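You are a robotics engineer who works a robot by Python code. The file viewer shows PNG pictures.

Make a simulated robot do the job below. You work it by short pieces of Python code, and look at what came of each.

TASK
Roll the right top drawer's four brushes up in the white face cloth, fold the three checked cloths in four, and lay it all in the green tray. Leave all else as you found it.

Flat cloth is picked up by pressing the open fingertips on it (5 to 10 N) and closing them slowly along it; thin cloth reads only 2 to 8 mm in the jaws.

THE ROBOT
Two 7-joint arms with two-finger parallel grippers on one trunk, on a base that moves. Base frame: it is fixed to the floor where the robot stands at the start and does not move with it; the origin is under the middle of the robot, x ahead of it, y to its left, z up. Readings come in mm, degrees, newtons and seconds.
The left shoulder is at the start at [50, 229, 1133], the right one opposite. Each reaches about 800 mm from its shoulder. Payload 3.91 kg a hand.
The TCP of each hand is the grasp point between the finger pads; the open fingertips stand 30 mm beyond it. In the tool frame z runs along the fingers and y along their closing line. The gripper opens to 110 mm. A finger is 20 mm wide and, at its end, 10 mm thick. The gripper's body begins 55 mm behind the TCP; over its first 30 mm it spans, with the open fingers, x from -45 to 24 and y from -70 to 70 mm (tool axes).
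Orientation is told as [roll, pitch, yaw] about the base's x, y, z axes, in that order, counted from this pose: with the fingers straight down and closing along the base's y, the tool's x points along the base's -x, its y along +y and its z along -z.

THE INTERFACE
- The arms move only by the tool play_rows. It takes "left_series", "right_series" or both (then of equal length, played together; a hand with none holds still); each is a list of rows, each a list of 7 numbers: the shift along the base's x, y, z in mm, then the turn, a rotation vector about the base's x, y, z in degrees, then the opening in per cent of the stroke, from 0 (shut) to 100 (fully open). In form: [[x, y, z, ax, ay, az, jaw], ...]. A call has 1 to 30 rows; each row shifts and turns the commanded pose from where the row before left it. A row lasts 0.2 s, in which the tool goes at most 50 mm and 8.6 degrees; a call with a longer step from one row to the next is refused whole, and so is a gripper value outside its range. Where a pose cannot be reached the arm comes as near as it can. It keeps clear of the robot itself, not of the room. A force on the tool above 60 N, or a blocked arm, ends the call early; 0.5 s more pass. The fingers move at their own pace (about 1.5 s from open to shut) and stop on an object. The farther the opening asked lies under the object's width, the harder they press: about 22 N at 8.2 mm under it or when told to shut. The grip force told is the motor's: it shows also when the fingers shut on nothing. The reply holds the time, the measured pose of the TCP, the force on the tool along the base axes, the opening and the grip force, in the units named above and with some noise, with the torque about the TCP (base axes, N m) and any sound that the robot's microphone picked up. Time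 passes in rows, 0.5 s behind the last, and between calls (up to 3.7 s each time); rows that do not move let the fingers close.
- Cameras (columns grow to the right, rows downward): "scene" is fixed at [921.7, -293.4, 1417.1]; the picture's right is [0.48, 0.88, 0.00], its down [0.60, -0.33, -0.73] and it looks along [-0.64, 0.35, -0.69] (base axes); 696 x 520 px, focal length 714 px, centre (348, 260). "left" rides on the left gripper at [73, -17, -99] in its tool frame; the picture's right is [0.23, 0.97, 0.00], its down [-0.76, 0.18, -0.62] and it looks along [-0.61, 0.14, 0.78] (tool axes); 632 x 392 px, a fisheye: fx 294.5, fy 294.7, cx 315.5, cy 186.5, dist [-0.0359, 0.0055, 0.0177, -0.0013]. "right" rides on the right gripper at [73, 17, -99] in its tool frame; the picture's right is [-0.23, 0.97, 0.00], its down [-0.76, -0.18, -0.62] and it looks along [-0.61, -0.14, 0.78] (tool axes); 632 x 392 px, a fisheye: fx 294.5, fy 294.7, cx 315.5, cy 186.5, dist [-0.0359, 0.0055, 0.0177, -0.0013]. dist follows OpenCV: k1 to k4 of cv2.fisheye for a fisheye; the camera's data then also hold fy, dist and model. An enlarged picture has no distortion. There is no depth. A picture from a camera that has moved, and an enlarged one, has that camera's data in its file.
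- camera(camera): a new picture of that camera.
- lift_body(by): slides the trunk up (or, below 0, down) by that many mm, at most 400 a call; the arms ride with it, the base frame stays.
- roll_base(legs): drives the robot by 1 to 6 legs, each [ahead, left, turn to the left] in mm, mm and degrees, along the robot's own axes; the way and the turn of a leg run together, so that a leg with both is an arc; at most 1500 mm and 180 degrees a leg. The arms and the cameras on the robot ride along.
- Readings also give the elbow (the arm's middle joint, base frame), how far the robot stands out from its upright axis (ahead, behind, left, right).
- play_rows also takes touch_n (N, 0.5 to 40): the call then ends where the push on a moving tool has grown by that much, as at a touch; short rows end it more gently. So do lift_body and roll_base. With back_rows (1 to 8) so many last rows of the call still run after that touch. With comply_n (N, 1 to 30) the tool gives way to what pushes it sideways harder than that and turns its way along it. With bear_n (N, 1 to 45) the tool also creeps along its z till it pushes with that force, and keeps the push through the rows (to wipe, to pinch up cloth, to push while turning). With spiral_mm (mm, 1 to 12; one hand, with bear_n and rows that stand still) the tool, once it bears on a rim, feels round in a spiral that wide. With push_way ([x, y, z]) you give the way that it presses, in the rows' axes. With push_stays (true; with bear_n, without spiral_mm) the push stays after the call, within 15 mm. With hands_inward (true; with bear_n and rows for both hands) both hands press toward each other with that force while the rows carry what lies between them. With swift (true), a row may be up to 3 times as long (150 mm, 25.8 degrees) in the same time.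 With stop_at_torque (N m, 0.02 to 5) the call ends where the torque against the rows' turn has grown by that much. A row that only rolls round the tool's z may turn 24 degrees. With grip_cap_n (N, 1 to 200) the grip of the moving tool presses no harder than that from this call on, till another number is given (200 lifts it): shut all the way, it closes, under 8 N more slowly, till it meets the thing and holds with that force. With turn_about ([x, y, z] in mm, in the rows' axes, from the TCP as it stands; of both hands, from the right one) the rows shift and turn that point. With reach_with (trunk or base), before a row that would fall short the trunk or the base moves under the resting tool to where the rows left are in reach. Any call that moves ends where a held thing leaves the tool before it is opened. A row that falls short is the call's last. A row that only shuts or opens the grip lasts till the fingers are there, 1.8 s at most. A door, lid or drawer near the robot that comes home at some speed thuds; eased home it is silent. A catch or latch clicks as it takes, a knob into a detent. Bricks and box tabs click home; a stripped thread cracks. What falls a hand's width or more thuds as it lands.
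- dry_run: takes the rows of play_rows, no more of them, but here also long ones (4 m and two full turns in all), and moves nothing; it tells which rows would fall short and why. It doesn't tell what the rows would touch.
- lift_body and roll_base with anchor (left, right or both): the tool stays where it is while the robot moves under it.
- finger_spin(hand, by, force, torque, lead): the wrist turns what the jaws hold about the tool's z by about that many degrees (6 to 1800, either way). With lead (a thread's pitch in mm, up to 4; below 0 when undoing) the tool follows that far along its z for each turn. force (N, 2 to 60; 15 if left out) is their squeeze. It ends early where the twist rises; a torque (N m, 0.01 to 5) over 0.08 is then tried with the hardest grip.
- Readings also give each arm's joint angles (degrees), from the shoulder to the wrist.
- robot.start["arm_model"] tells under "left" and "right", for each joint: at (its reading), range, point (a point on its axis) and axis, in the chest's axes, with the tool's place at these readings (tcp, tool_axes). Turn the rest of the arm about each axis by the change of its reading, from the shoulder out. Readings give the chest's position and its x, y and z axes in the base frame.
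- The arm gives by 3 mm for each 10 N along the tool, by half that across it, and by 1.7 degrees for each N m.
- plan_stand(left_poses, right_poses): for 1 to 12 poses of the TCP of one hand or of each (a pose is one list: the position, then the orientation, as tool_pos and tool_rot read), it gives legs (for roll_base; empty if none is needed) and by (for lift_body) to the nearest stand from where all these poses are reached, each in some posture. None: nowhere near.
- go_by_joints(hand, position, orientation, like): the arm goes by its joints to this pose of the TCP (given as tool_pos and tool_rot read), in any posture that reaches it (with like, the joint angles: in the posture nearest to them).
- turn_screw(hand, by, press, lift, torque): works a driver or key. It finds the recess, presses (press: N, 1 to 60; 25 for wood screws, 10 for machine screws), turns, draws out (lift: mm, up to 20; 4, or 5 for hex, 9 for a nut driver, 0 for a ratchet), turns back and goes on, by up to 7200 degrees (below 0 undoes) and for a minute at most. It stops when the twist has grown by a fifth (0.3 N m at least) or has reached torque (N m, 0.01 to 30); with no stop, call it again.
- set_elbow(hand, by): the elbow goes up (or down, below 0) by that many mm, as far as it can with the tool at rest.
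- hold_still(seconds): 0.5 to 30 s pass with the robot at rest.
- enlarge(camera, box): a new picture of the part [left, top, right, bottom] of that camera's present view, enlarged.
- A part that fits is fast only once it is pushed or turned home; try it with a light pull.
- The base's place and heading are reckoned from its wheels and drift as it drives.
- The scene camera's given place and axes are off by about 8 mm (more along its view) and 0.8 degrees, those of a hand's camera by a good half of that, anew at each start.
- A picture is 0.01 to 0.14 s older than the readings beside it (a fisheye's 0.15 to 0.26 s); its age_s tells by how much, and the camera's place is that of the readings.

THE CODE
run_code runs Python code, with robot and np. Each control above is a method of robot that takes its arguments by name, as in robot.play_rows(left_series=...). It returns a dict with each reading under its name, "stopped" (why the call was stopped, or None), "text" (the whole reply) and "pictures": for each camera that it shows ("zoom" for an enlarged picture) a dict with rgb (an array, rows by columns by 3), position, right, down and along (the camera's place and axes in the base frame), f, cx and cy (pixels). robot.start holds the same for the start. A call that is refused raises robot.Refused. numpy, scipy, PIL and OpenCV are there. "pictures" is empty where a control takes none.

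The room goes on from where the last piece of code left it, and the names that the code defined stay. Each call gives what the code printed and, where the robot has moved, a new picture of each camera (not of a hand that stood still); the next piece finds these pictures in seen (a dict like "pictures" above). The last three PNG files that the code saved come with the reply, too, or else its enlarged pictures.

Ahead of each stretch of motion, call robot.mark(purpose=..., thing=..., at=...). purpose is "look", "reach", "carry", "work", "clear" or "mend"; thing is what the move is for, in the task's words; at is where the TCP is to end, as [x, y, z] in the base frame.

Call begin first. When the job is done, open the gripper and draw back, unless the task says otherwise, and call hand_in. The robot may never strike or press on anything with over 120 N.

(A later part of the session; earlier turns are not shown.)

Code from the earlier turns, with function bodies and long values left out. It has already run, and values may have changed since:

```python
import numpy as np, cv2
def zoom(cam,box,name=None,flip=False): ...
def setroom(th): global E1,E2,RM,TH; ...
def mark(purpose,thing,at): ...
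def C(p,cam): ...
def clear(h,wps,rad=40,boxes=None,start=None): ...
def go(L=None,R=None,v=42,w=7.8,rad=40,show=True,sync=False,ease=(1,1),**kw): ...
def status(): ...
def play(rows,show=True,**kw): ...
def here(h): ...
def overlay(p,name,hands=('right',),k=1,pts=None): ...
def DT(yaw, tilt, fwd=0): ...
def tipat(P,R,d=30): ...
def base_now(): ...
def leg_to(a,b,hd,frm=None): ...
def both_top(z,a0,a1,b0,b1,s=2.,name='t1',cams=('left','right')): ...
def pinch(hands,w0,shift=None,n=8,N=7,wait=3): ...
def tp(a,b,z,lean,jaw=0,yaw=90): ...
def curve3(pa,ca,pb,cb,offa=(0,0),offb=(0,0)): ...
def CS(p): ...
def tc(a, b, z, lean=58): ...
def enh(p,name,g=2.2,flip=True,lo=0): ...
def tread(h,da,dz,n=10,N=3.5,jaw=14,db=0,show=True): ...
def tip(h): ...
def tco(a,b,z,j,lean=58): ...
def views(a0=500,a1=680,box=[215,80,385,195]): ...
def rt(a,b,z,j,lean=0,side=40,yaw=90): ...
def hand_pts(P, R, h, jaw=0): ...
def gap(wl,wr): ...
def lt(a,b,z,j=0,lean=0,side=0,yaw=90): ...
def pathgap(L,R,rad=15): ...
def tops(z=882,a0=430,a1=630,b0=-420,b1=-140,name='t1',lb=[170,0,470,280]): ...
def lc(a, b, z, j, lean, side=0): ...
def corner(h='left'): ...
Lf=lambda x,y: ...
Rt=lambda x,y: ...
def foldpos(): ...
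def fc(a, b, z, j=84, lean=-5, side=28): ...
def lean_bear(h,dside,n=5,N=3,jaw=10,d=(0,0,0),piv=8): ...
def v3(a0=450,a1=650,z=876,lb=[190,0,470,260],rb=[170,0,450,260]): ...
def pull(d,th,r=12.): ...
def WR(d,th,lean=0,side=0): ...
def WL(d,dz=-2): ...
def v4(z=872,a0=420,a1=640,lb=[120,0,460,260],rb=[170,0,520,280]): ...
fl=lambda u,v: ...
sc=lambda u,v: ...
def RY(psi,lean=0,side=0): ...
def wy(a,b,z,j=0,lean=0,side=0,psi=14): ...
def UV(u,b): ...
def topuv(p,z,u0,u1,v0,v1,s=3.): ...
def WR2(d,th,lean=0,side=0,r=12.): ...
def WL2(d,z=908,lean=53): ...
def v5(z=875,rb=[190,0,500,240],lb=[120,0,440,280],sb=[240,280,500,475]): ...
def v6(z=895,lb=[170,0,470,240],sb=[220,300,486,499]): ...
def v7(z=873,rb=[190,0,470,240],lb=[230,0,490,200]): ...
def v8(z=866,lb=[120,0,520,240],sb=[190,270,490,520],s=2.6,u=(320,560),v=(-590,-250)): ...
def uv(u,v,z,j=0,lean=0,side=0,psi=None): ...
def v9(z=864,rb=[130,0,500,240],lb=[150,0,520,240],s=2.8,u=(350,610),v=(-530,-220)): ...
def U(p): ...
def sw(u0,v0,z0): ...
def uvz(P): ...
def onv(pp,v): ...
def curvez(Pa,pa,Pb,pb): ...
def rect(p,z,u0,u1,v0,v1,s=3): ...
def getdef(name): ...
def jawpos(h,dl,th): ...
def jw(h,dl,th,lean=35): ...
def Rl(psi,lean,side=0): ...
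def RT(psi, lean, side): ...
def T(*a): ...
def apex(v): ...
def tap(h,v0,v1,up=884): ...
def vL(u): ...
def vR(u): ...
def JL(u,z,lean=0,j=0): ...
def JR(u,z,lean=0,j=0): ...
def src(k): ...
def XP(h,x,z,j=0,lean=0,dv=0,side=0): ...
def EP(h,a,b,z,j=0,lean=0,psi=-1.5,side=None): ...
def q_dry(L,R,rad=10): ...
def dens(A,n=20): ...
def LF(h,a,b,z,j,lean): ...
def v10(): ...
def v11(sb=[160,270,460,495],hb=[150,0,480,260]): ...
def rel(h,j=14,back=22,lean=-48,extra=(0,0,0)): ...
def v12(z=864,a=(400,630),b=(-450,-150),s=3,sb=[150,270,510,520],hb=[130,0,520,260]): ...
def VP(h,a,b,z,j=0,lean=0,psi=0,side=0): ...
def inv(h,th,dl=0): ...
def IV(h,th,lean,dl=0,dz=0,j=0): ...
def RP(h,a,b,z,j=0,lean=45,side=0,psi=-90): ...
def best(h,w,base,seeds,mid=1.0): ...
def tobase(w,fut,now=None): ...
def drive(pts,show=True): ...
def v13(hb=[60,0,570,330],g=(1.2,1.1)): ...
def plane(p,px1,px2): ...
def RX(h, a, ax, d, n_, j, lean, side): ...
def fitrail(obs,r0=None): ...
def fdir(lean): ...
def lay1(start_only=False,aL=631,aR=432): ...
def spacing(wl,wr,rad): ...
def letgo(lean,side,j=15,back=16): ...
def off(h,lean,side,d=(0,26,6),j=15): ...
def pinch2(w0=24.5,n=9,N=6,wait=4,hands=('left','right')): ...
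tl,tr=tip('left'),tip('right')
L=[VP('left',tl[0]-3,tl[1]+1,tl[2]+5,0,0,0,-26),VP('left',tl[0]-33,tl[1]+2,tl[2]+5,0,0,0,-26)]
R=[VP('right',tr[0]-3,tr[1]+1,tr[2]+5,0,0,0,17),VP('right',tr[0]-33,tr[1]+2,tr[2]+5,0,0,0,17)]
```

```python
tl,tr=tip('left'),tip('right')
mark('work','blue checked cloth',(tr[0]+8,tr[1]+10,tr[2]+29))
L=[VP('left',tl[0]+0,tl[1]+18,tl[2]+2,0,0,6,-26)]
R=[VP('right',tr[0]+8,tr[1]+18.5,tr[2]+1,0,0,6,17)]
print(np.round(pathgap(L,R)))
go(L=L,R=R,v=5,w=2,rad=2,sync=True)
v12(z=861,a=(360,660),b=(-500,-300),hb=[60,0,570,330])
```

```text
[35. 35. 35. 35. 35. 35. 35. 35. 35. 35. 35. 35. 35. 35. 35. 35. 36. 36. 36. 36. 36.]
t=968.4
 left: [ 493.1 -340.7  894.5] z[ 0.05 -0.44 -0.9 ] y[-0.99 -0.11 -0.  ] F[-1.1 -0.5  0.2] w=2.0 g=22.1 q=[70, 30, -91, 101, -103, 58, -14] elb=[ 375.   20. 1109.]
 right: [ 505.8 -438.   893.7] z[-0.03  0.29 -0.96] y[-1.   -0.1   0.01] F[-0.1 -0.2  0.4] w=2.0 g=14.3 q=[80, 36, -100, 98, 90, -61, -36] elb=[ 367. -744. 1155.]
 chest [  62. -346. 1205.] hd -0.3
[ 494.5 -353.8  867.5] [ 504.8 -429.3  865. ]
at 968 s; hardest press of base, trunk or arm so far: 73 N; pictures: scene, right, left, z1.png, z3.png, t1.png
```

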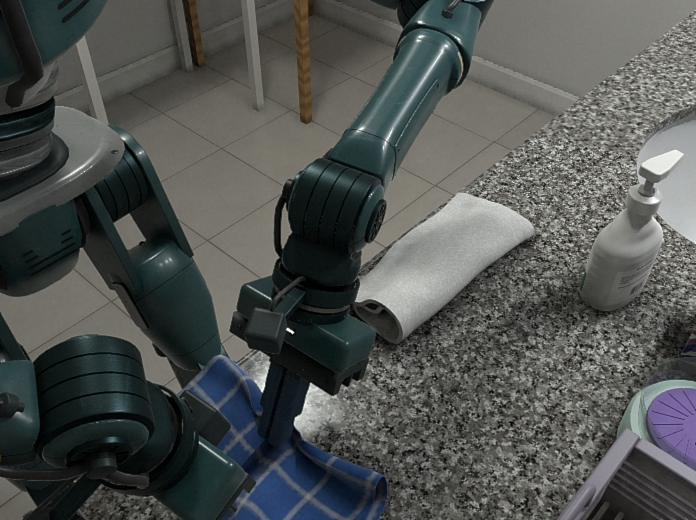

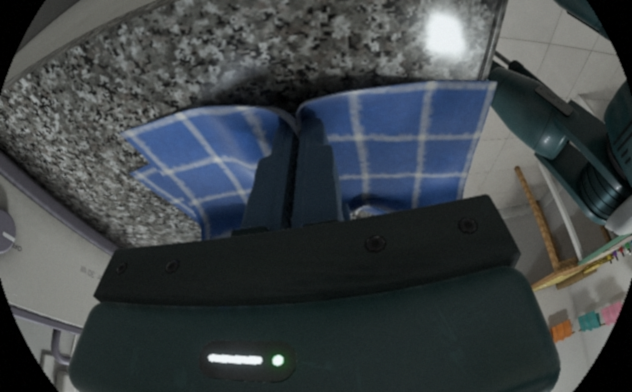

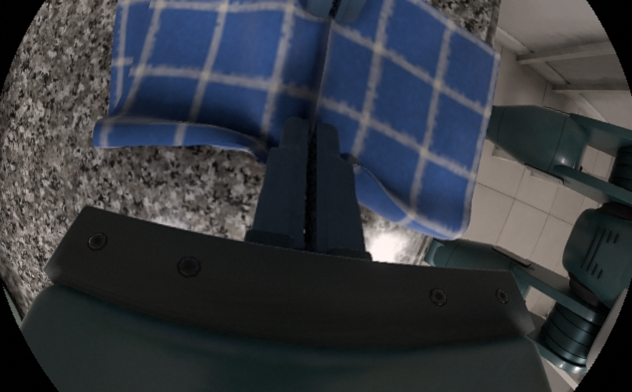

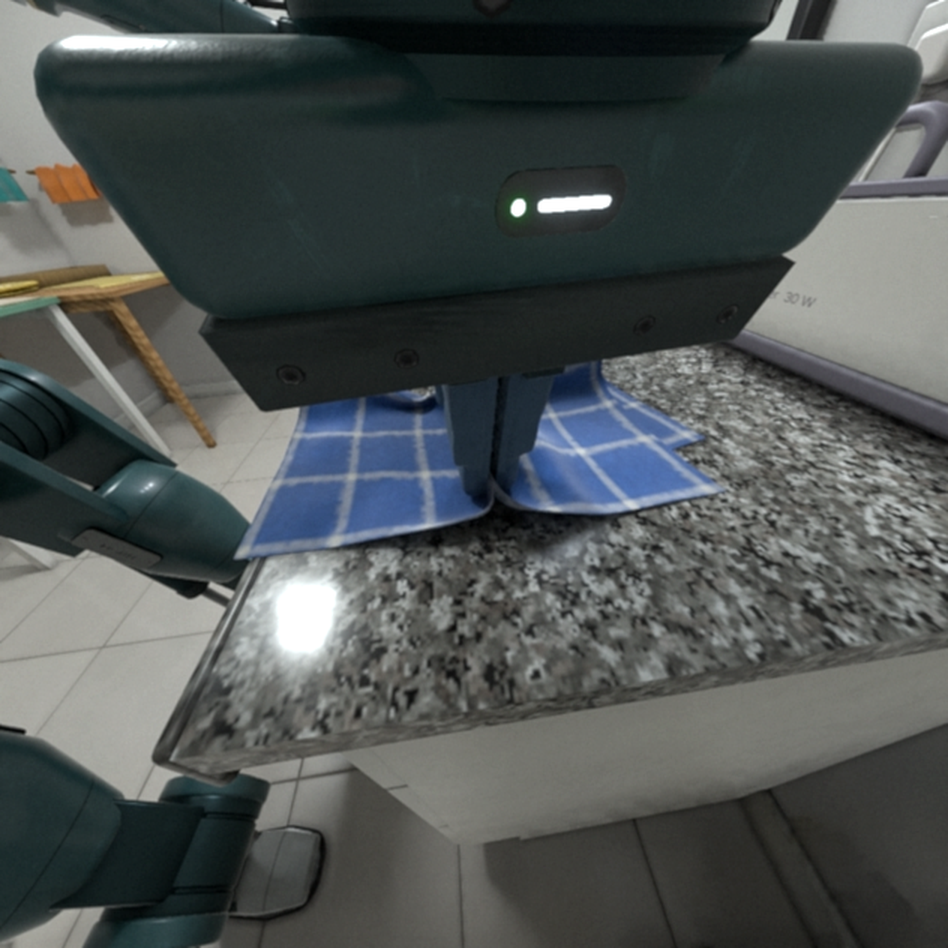

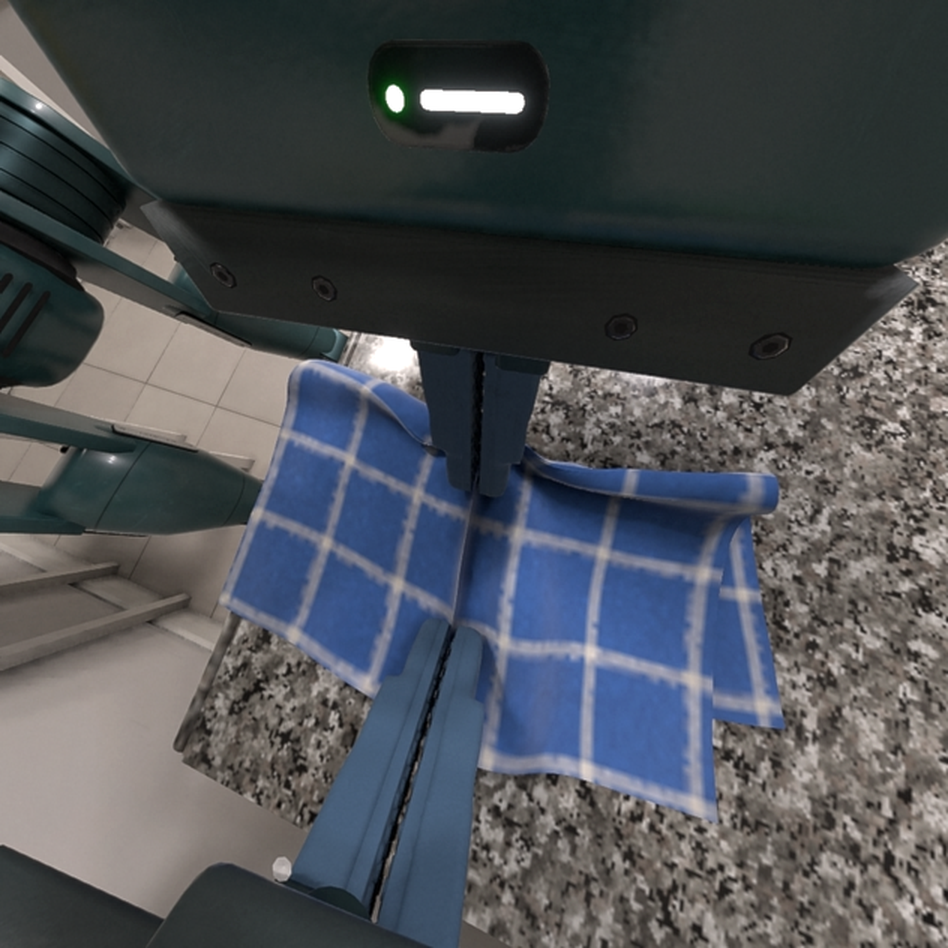

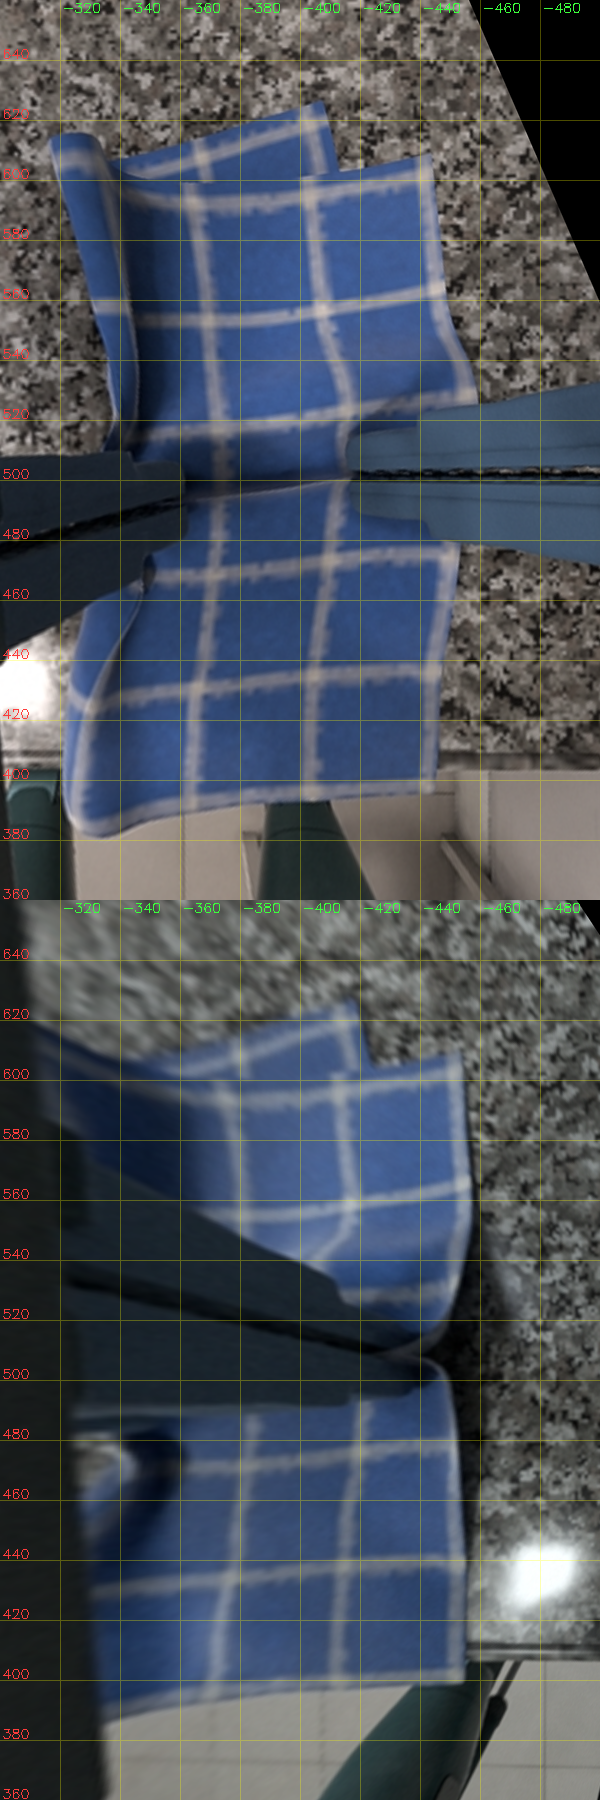

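```python
tl,tr=tip('left'),tip('right')
mark('work','blue checked cloth',(tr[0]-7,tr[1]-9,tr[2]+27))
L=[VP('left',tl[0]+0,tl[1],864.5,0,0,0,-26)]
R=[VP('right',tr[0]-7,tr[1]-0.5,862.8,0,0,0,17)]
go(L=L,R=R,v=4,w=2.5,rad=2,sync=True)
rows={h+'_series':[[0,0,0,0,0,0,0]]*4+[[0,0,0,0,0,0,w_/1.1] for w_ in (6,10,14,18,22,25,25)] for h in('left','right')}
play(rows,bear_n=4,push_way=[0,0,-1])
v12(z=861,a=(360,660),b=(-500,-300),hb=[60,0,570,330])
```

```text
t=969.7
 left: [ 495.2 -340.8  892. ] z[ 0.   -0.44 -0.9 ] y[-1. -0.  0.] F[-1.3 -0.6  1.4] w=2.0 g=21.8 q=[70, 29, -90, 98, -99, 58, -23] elb=[ 378.   15. 1109.]
 right: [ 497.3 -438.9  891.4] z[-0.    0.29 -0.96] y[-1.  0.  0.] F[0.1 0.1 0.2] w=2.0 g=14.6 q=[79, 38, -101, 102, 86, -60, -27] elb=[ 363. -750. 1154.]
 chest [  62. -346. 1205.] hd -0.3
t=976.9
 left: [ 494.1 -340.8  891. ] z[ 0.   -0.43 -0.9 ] y[-1.   -0.01  0.  ] F[-0.8 -0.2  4.1] w=25.2 g=0.0 q=[70, 29, -90, 98, -99, 58, -22] elb=[ 378.   15. 1108.]
 right: [ 497.4 -438.6  890.2] z[ 0.    0.3  -0.96] y[-1.   -0.   -0.01] F[-0.  -0.6  4.5] w=24.5 g=0.1 q=[79, 38, -100, 102, 85, -60, -27] elb=[ 362. -751. 1153.]
 chest [  62. -346. 1205.] hd -0.3
[ 494.2 -353.8  864. ] [ 497.6 -429.7  861.5]
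at 977 s; hardest press of base, trunk or arm so far: 73 N; pictures: scene, right, left, z1.png, z3.png, t1.png
```

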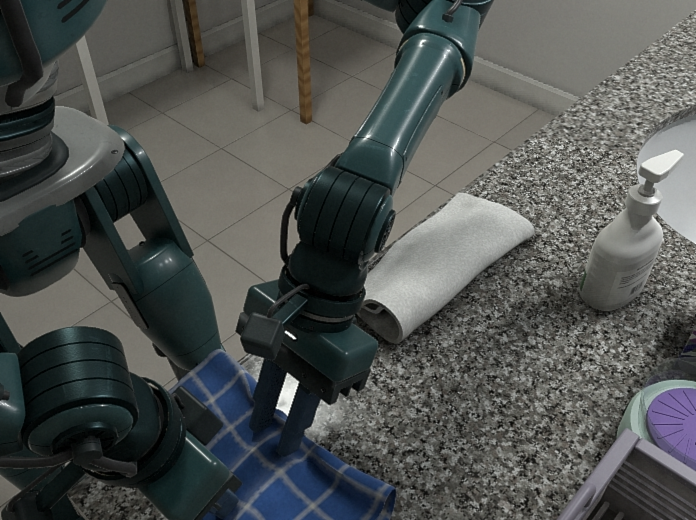

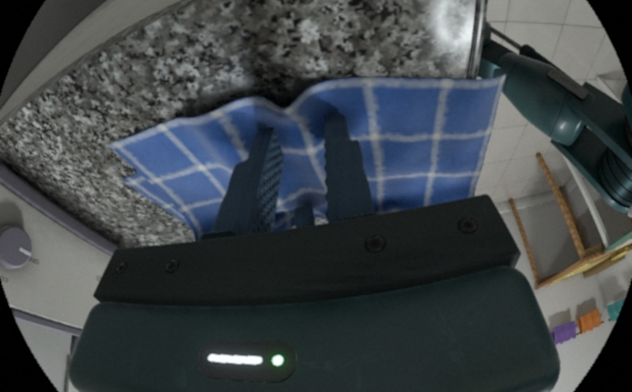

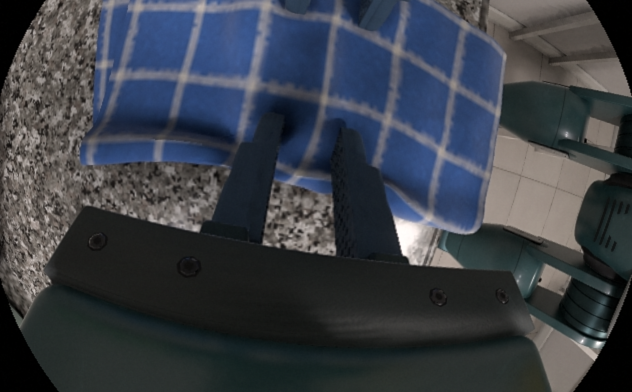

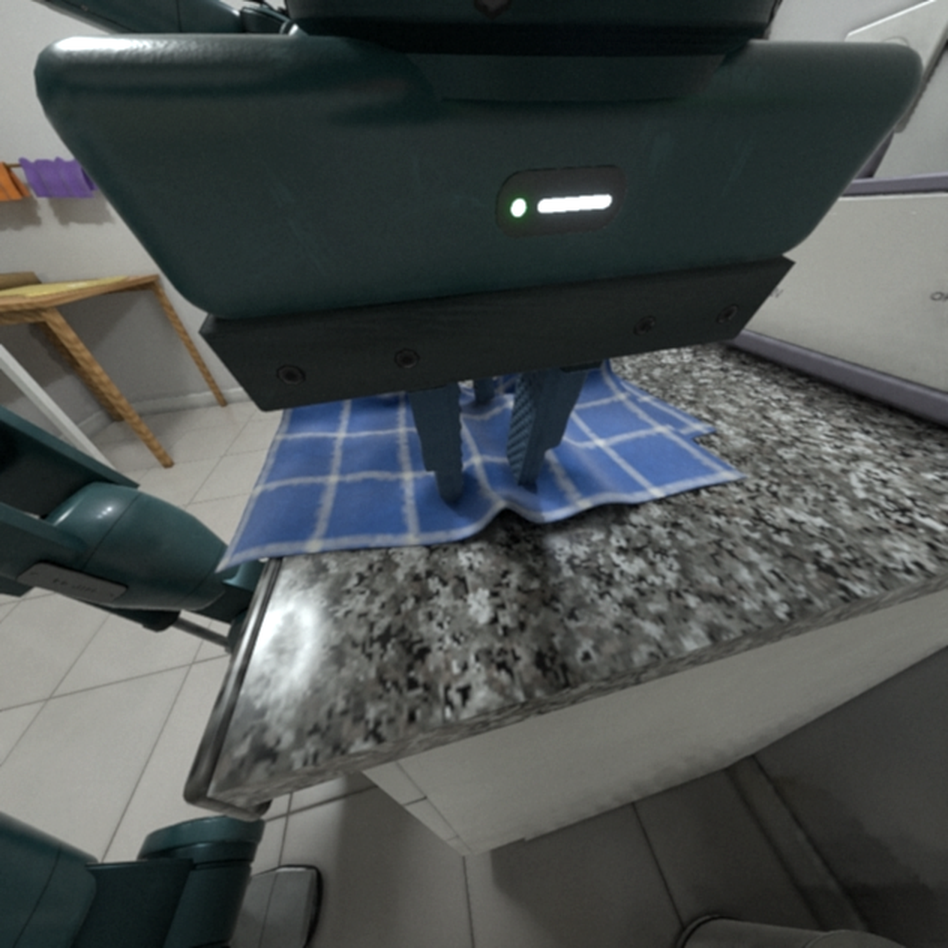

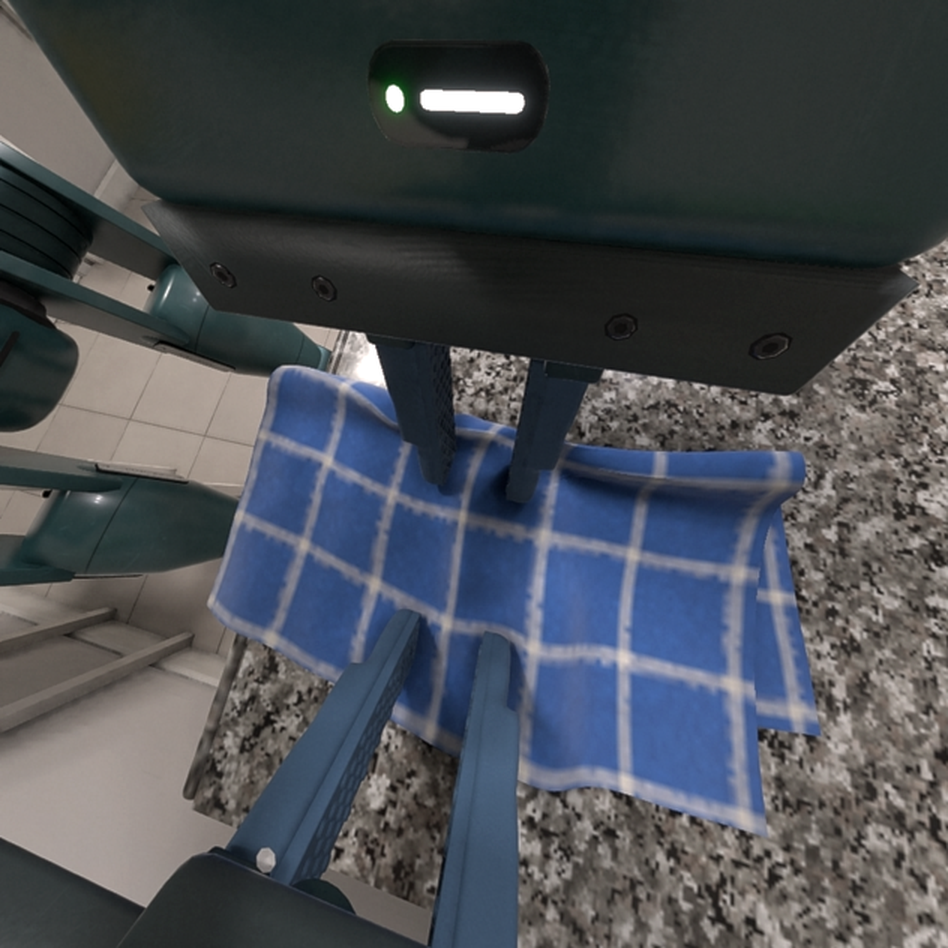

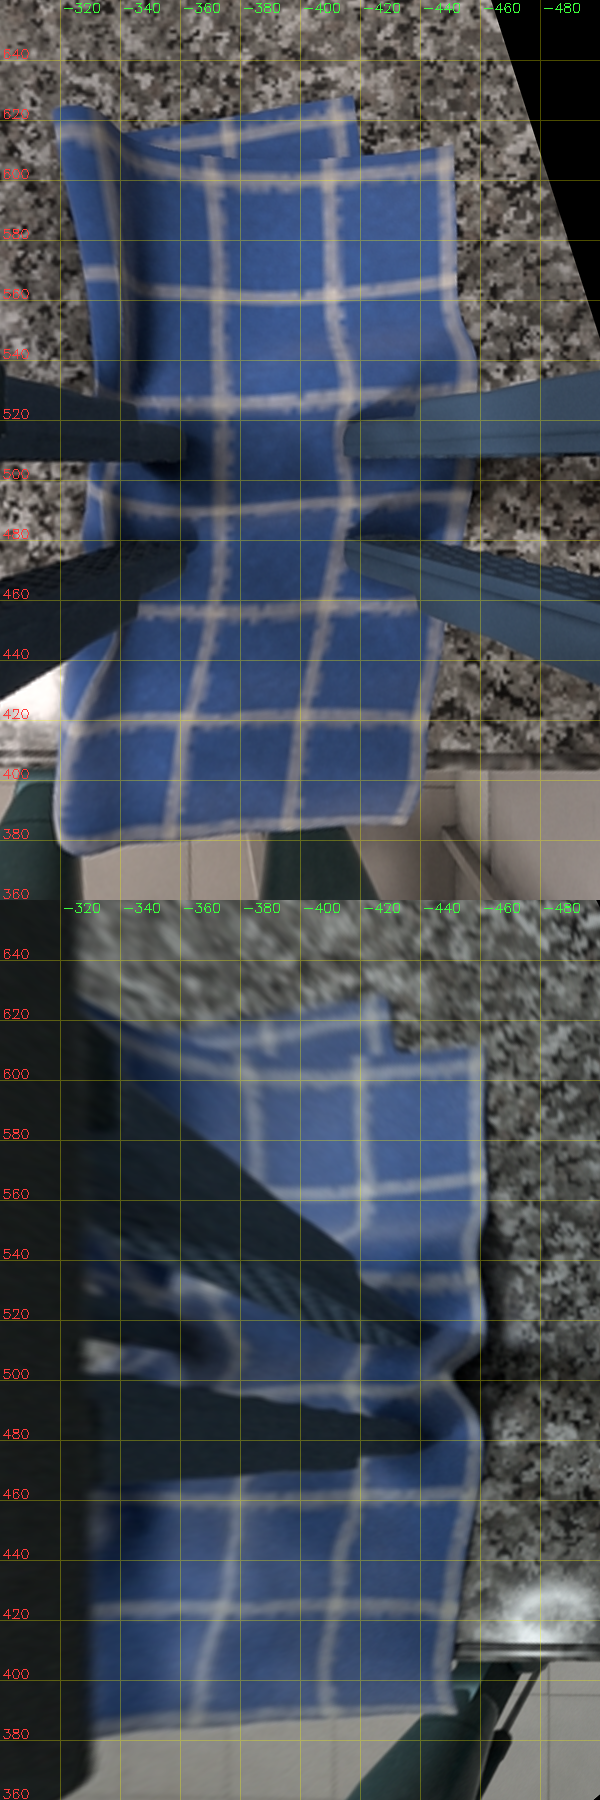

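```python
tl,tr=tip('left'),tip('right')
mark('work','blue checked cloth',(tr[0]+3,tr[1]+5,tr[2]+28))
def rrow(da,db,dz,j): v_=RM@np.array([da,db,dz],float); return [*map(float,v_),0,0,0,j/1.1]
n=7
rows={'left_series':[rrow(0,2,0,25+ (3 if i>=1 else 0)+(3 if i>=4 else 0)) for i in range(n)],
      'right_series':[rrow(0.4,2,0,25+3*min(3,(i+1)//2)) for i in range(n)]}
play(rows,bear_n=4,push_way=[0,0,-1])
v12(z=861,a=(360,660),b=(-500,-300),hb=[60,0,570,330])
```

```text
t=978.7
 left: [ 494.1 -327.5  891.2] z[ 0.   -0.44 -0.9 ] y[-1. -0.  0.] F[-1.6 -1.1  4.6] w=30.3 g=0.1 q=[69, 31, -90, 99, -99, 58, -24] elb=[ 371.   26. 1108.]
 right: [ 500.7 -425.2  890.4] z[ 0.    0.29 -0.96] y[-1.   -0.   -0.01] F[-0.8 -1.1  5. ] w=33.7 g=0.1 q=[79, 35, -100, 100, 85, -60, -26] elb=[ 370. -739. 1151.]
 chest [  62. -346. 1205.] hd -0.3
[ 494.1 -340.7  864.2] [ 500.9 -416.5  861.7]
at 979 s; hardest press of base, trunk or arm so far: 73 N; pictures: scene, right, left, z1.png, z3.png, t1.png
```

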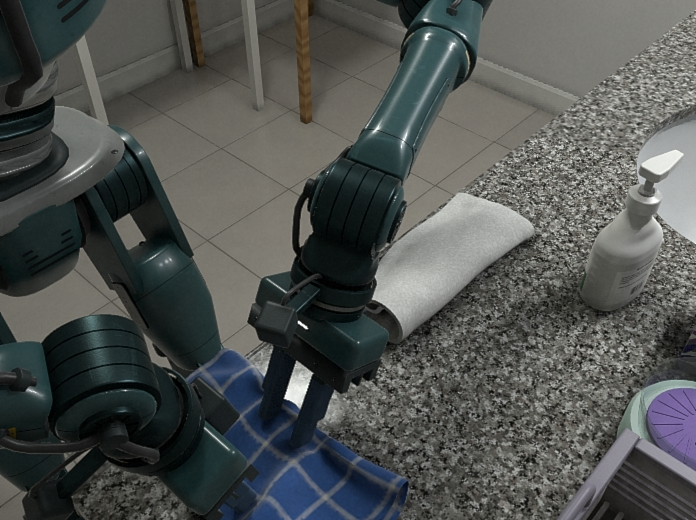

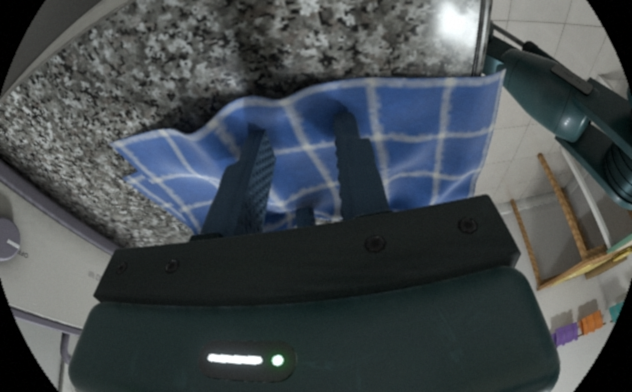

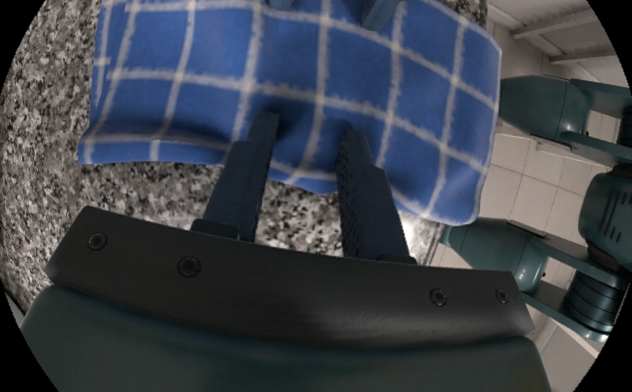

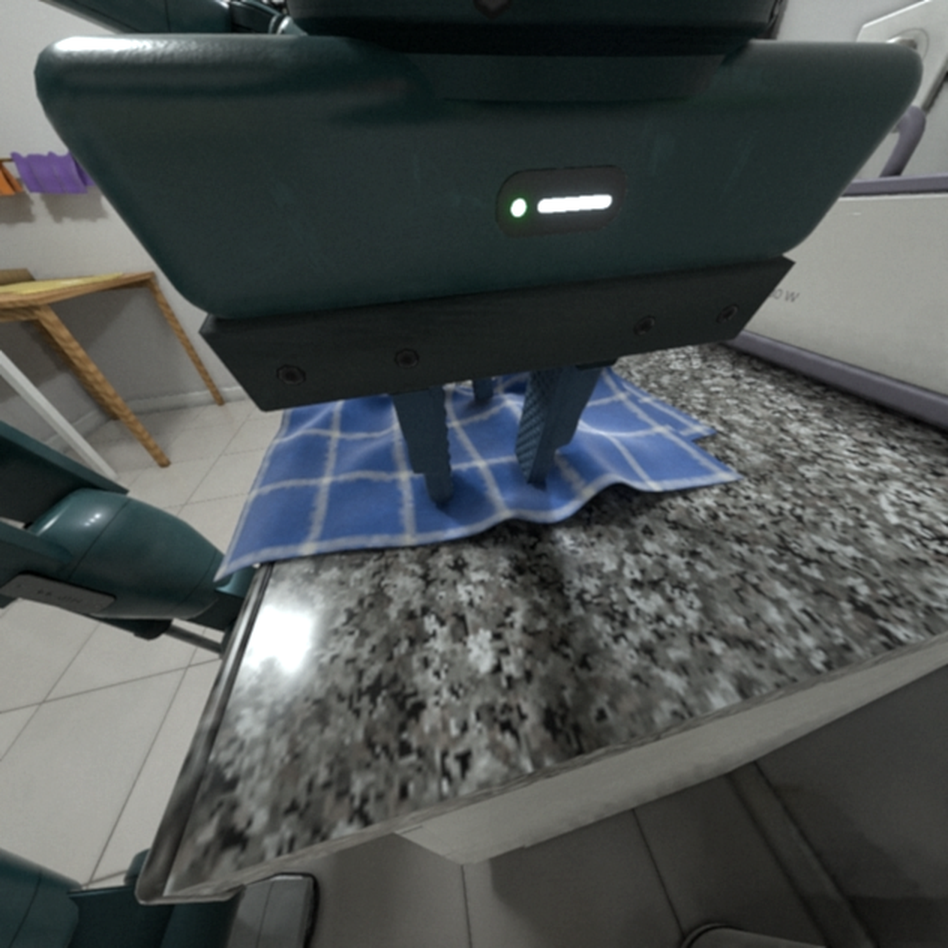

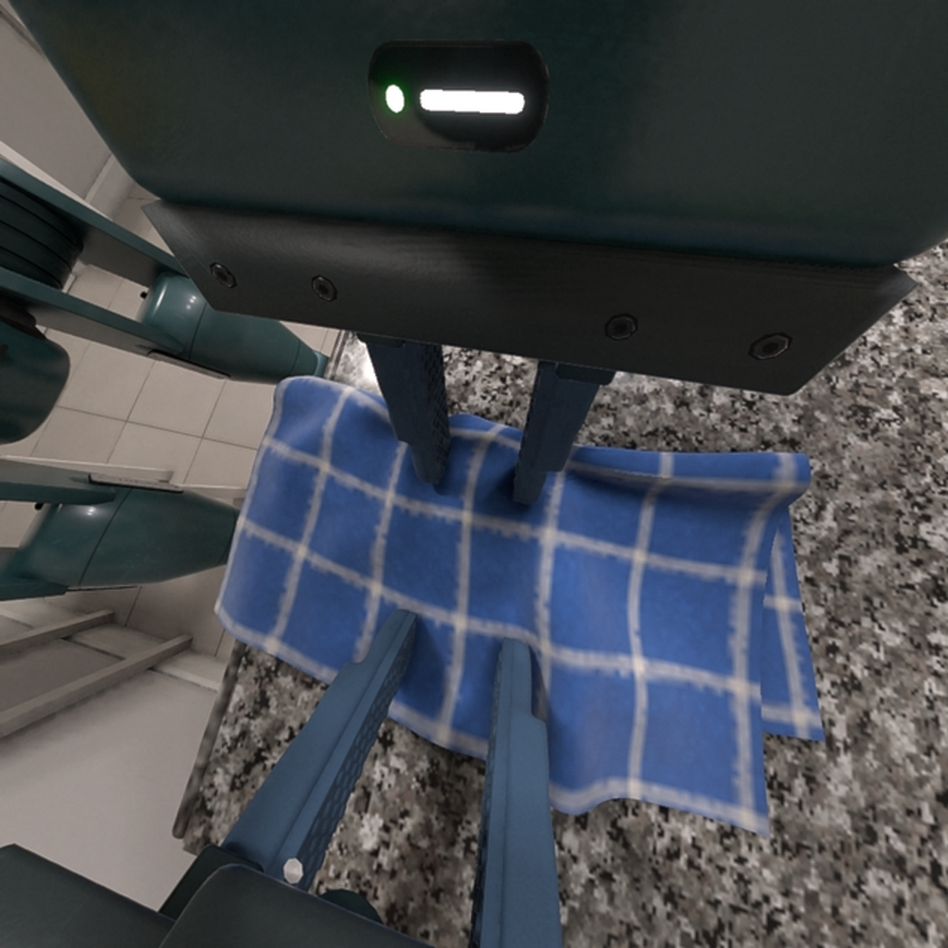

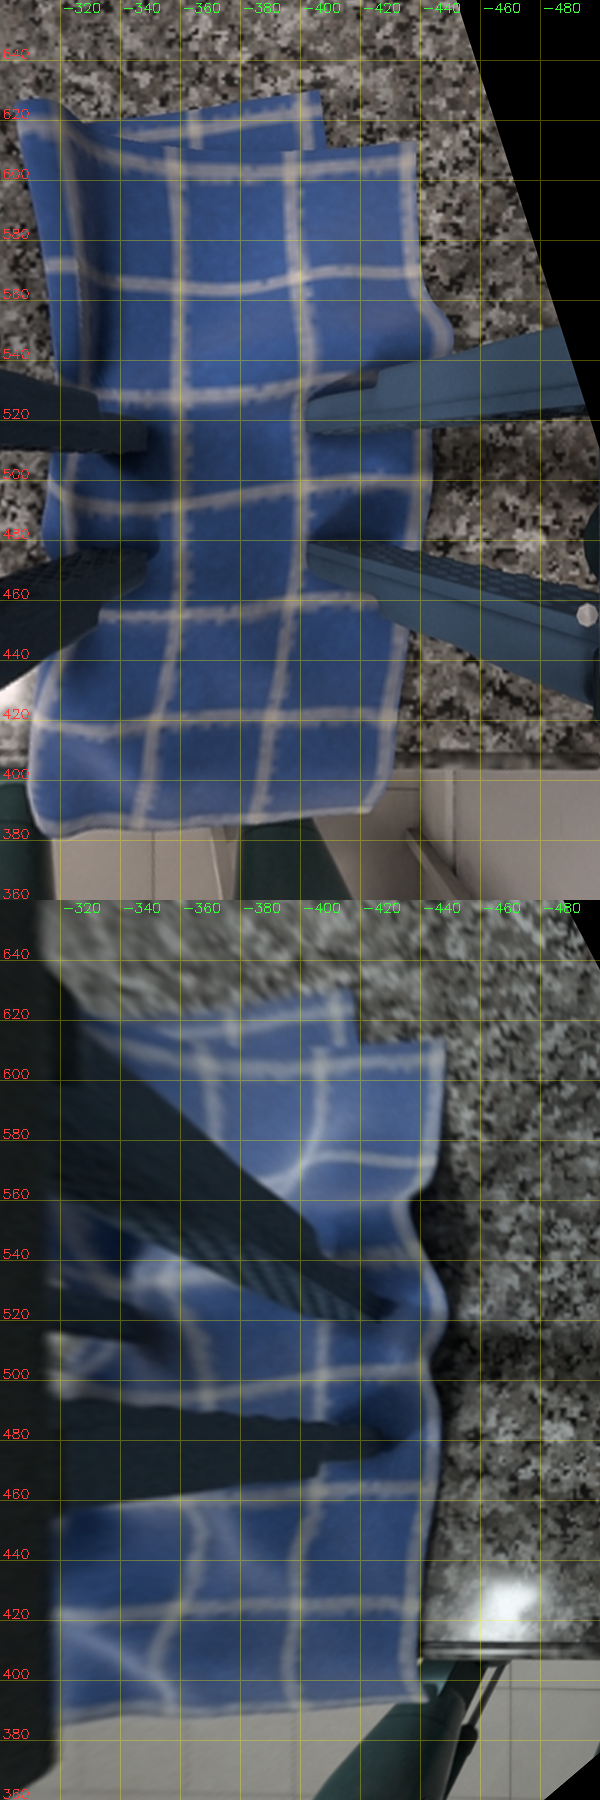

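```python
tl,tr=tip('left'),tip('right')
L=[VP('left',tl[0],tl[1]+4,tl[2]+30,30,0,0,-26),VP('left',470,-290,925,30,5,0,-28),VP('left',450,-268,935,30,10,0,-30)]
R=[VP('right',tr[0],tr[1]-2,tr[2]+28,33,0,0,17),VP('right',560,-420,905,26,0,-50,5),VP('right',583,-385,880,24.5,0,-108,0)]
print(np.round(pathgap(L,R)))
print(q_dry(L,R,15))
```

```text
[35. 36. 37. 38. 39. 40. 42. 43. 41. 35. 34. 35. 43. 59. 71. 76. 76. 73. 66. 60. 66.]
(17, 'every row is in reach')
at 979 s; hardest press of base, trunk or arm so far: 73 N; pictures: scene
```

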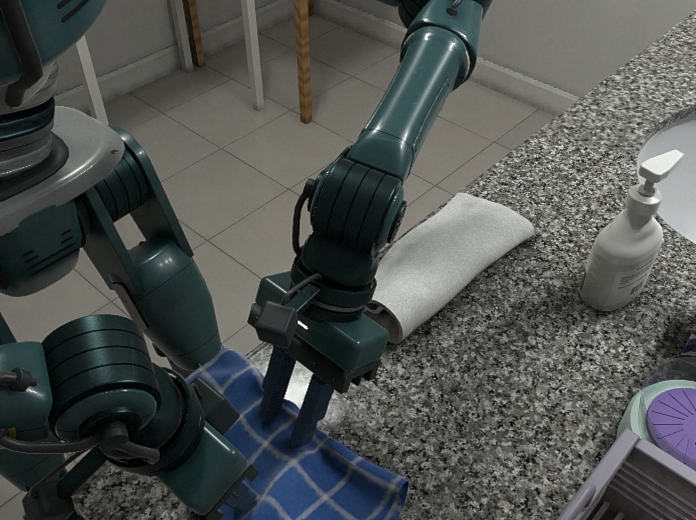

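```python
mark('reach','blue checked cloth',(583,-385,910))
go(L=L,R=R,v=30,rad=15,sync=True)
v12(z=861,a=(360,660),b=(-490,-290),hb=[60,0,570,330])
```

```text
t=982.6
 left: [ 445.6 -252.4  959.5] z[ 0.14 -0.5  -0.86] y[-0.99 -0.   -0.16] F[-1.1  0.1  0.3] w=30.8 g=0.2 q=[72, 54, -86, 125, -104, 56, -22] elb=[ 305.  119. 1142.]
 right: [ 582.1 -385.2  908.1] z[-0.  0. -1.] y[0.31 0.95 0.  ] F[-0.2 -0.3  0.4] w=24.7 g=0.0 q=[82, 13, -98, 72, 86, -78, 77] elb=[ 414. -627. 1159.]
 chest [  62. -346. 1205.] hd -0.3
[ 449.9 -267.3  933.8] [ 582.1 -385.   878.1]
at 983 s; hardest press of base, trunk or arm so far: 73 N; pictures: scene, right, left, z1.png, z3.png, t1.png
```

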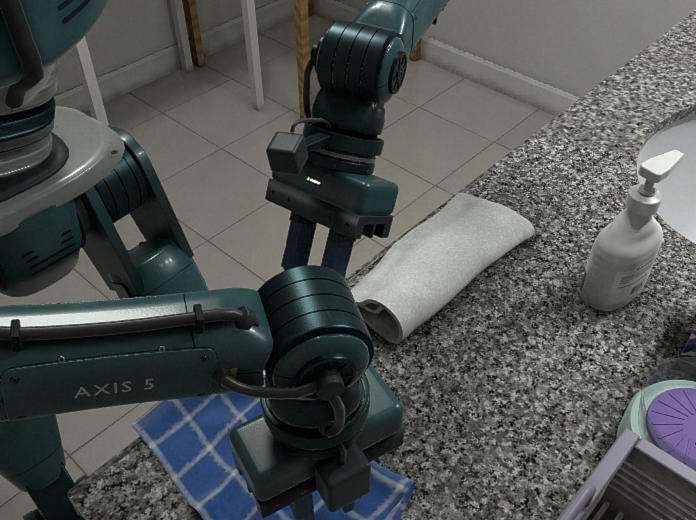

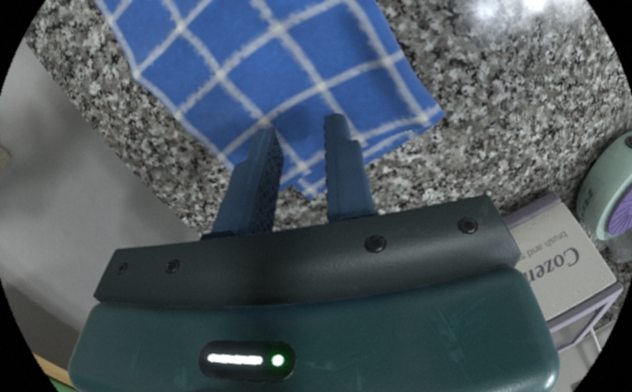

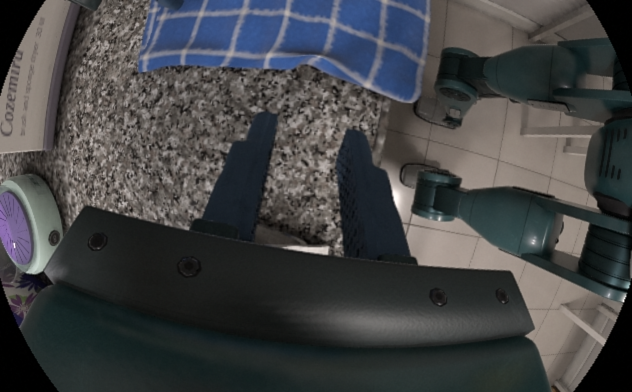

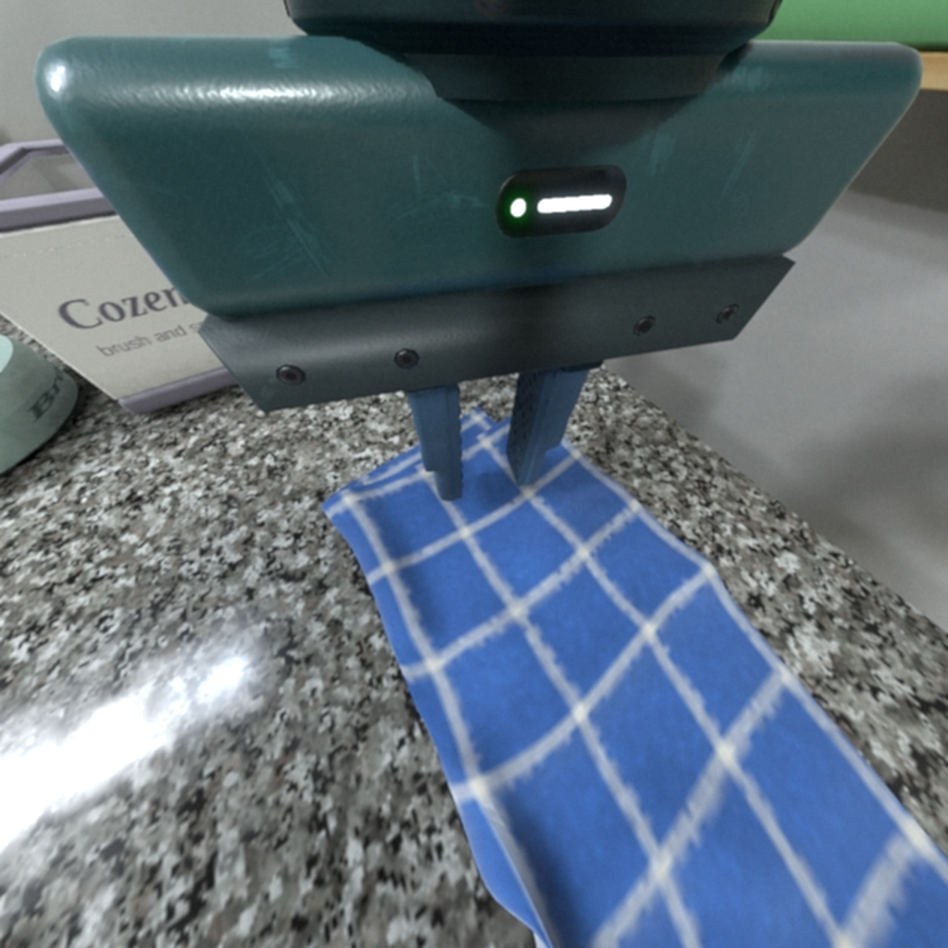

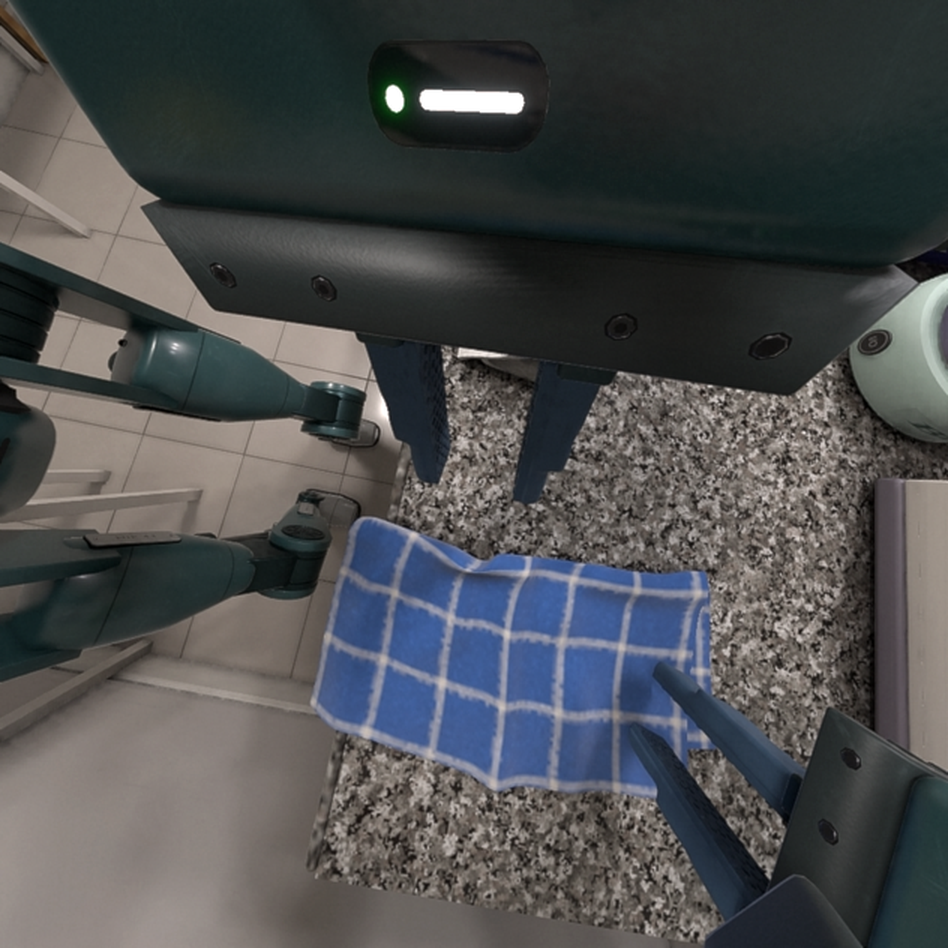

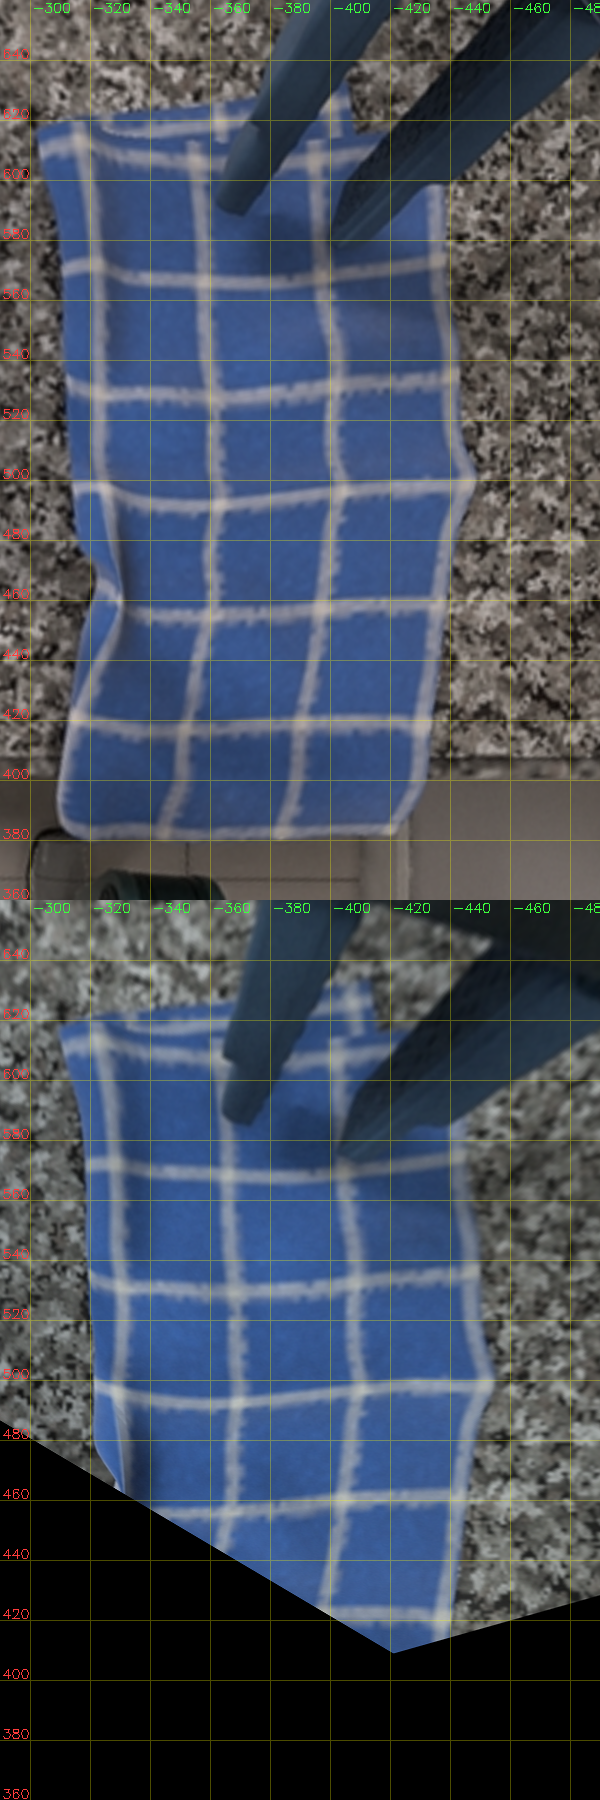

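```python
mark('work','blue checked cloth',(570,-372,891))
go(R=[VP('right',568,-384,866,24.5,0,-108,0)],v=10,rad=2,show=False)
r=play({'right_series':[[0,0,-2,0,0,0,24.5/1.1]]*5},touch_n=2.5)
u=np.array([.31,.95]); n=9; w0=24.5
rows=[rrow(0,0,0,w0)]*2+[rrow(*(u*11.2/n),0,w0*(1-(i+1)/n)) for i in range(n)]+[rrow(0,0,0,0)]
play({'right_series':rows},bear_n=6,push_way=[0,0,-1])
v12(z=861,a=(360,660),b=(-490,-290),hb=[60,0,570,330])
```

```text
t=985.3 STOP: stopped in row 5 (right hand): the force on the tool changed by as much as was asked; the commanded pose now lies on the row's line, as far along as the tool got
 left: [ 445.6 -252.4  959.5] z[ 0.14 -0.5  -0.86] y[-0.99 -0.   -0.16] F[-1.1 -0.   0.2] w=30.8 g=0.0 q=[72, 54, -86, 125, -104, 56, -22] elb=[ 305.  119. 1142.]
 right: [ 568.4 -383.6  890.6] z[ 0.01 -0.   -1.  ] y[ 0.31  0.95 -0.  ] F[-0.1 -0.4  0.8] w=24.7 g=0.1 q=[81, 14, -100, 74, 84, -76, 80] elb=[ 413. -630. 1154.]
 chest [  62. -346. 1205.] hd -0.3
t=987.9
 left: [ 445.2 -252.5  959.7] z[ 0.14 -0.5  -0.86] y[-0.99 -0.   -0.17] F[-1.   0.   0.2] w=30.8 g=0.1 q=[72, 54, -86, 125, -104, 56, -22] elb=[ 305.  119. 1142.]
 right: [ 572.3 -374.1  890.1] z[ 0.   -0.01 -1.  ] y[ 0.31  0.95 -0.01] F[-0.6 -1.8  6.7] w=1.9 g=0.1 q=[81, 11, -100, 72, 84, -77, 79] elb=[ 415. -618. 1152.]
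 chest [  62. -346. 1205.] hd -0.3
[ 449.6 -267.4  934. ] [ 572.4 -374.4  860.1]
at 988 s; hardest press of base, trunk or arm so far: 73 N; pictures: scene, right, z1.png, z3.png, t1.png
```

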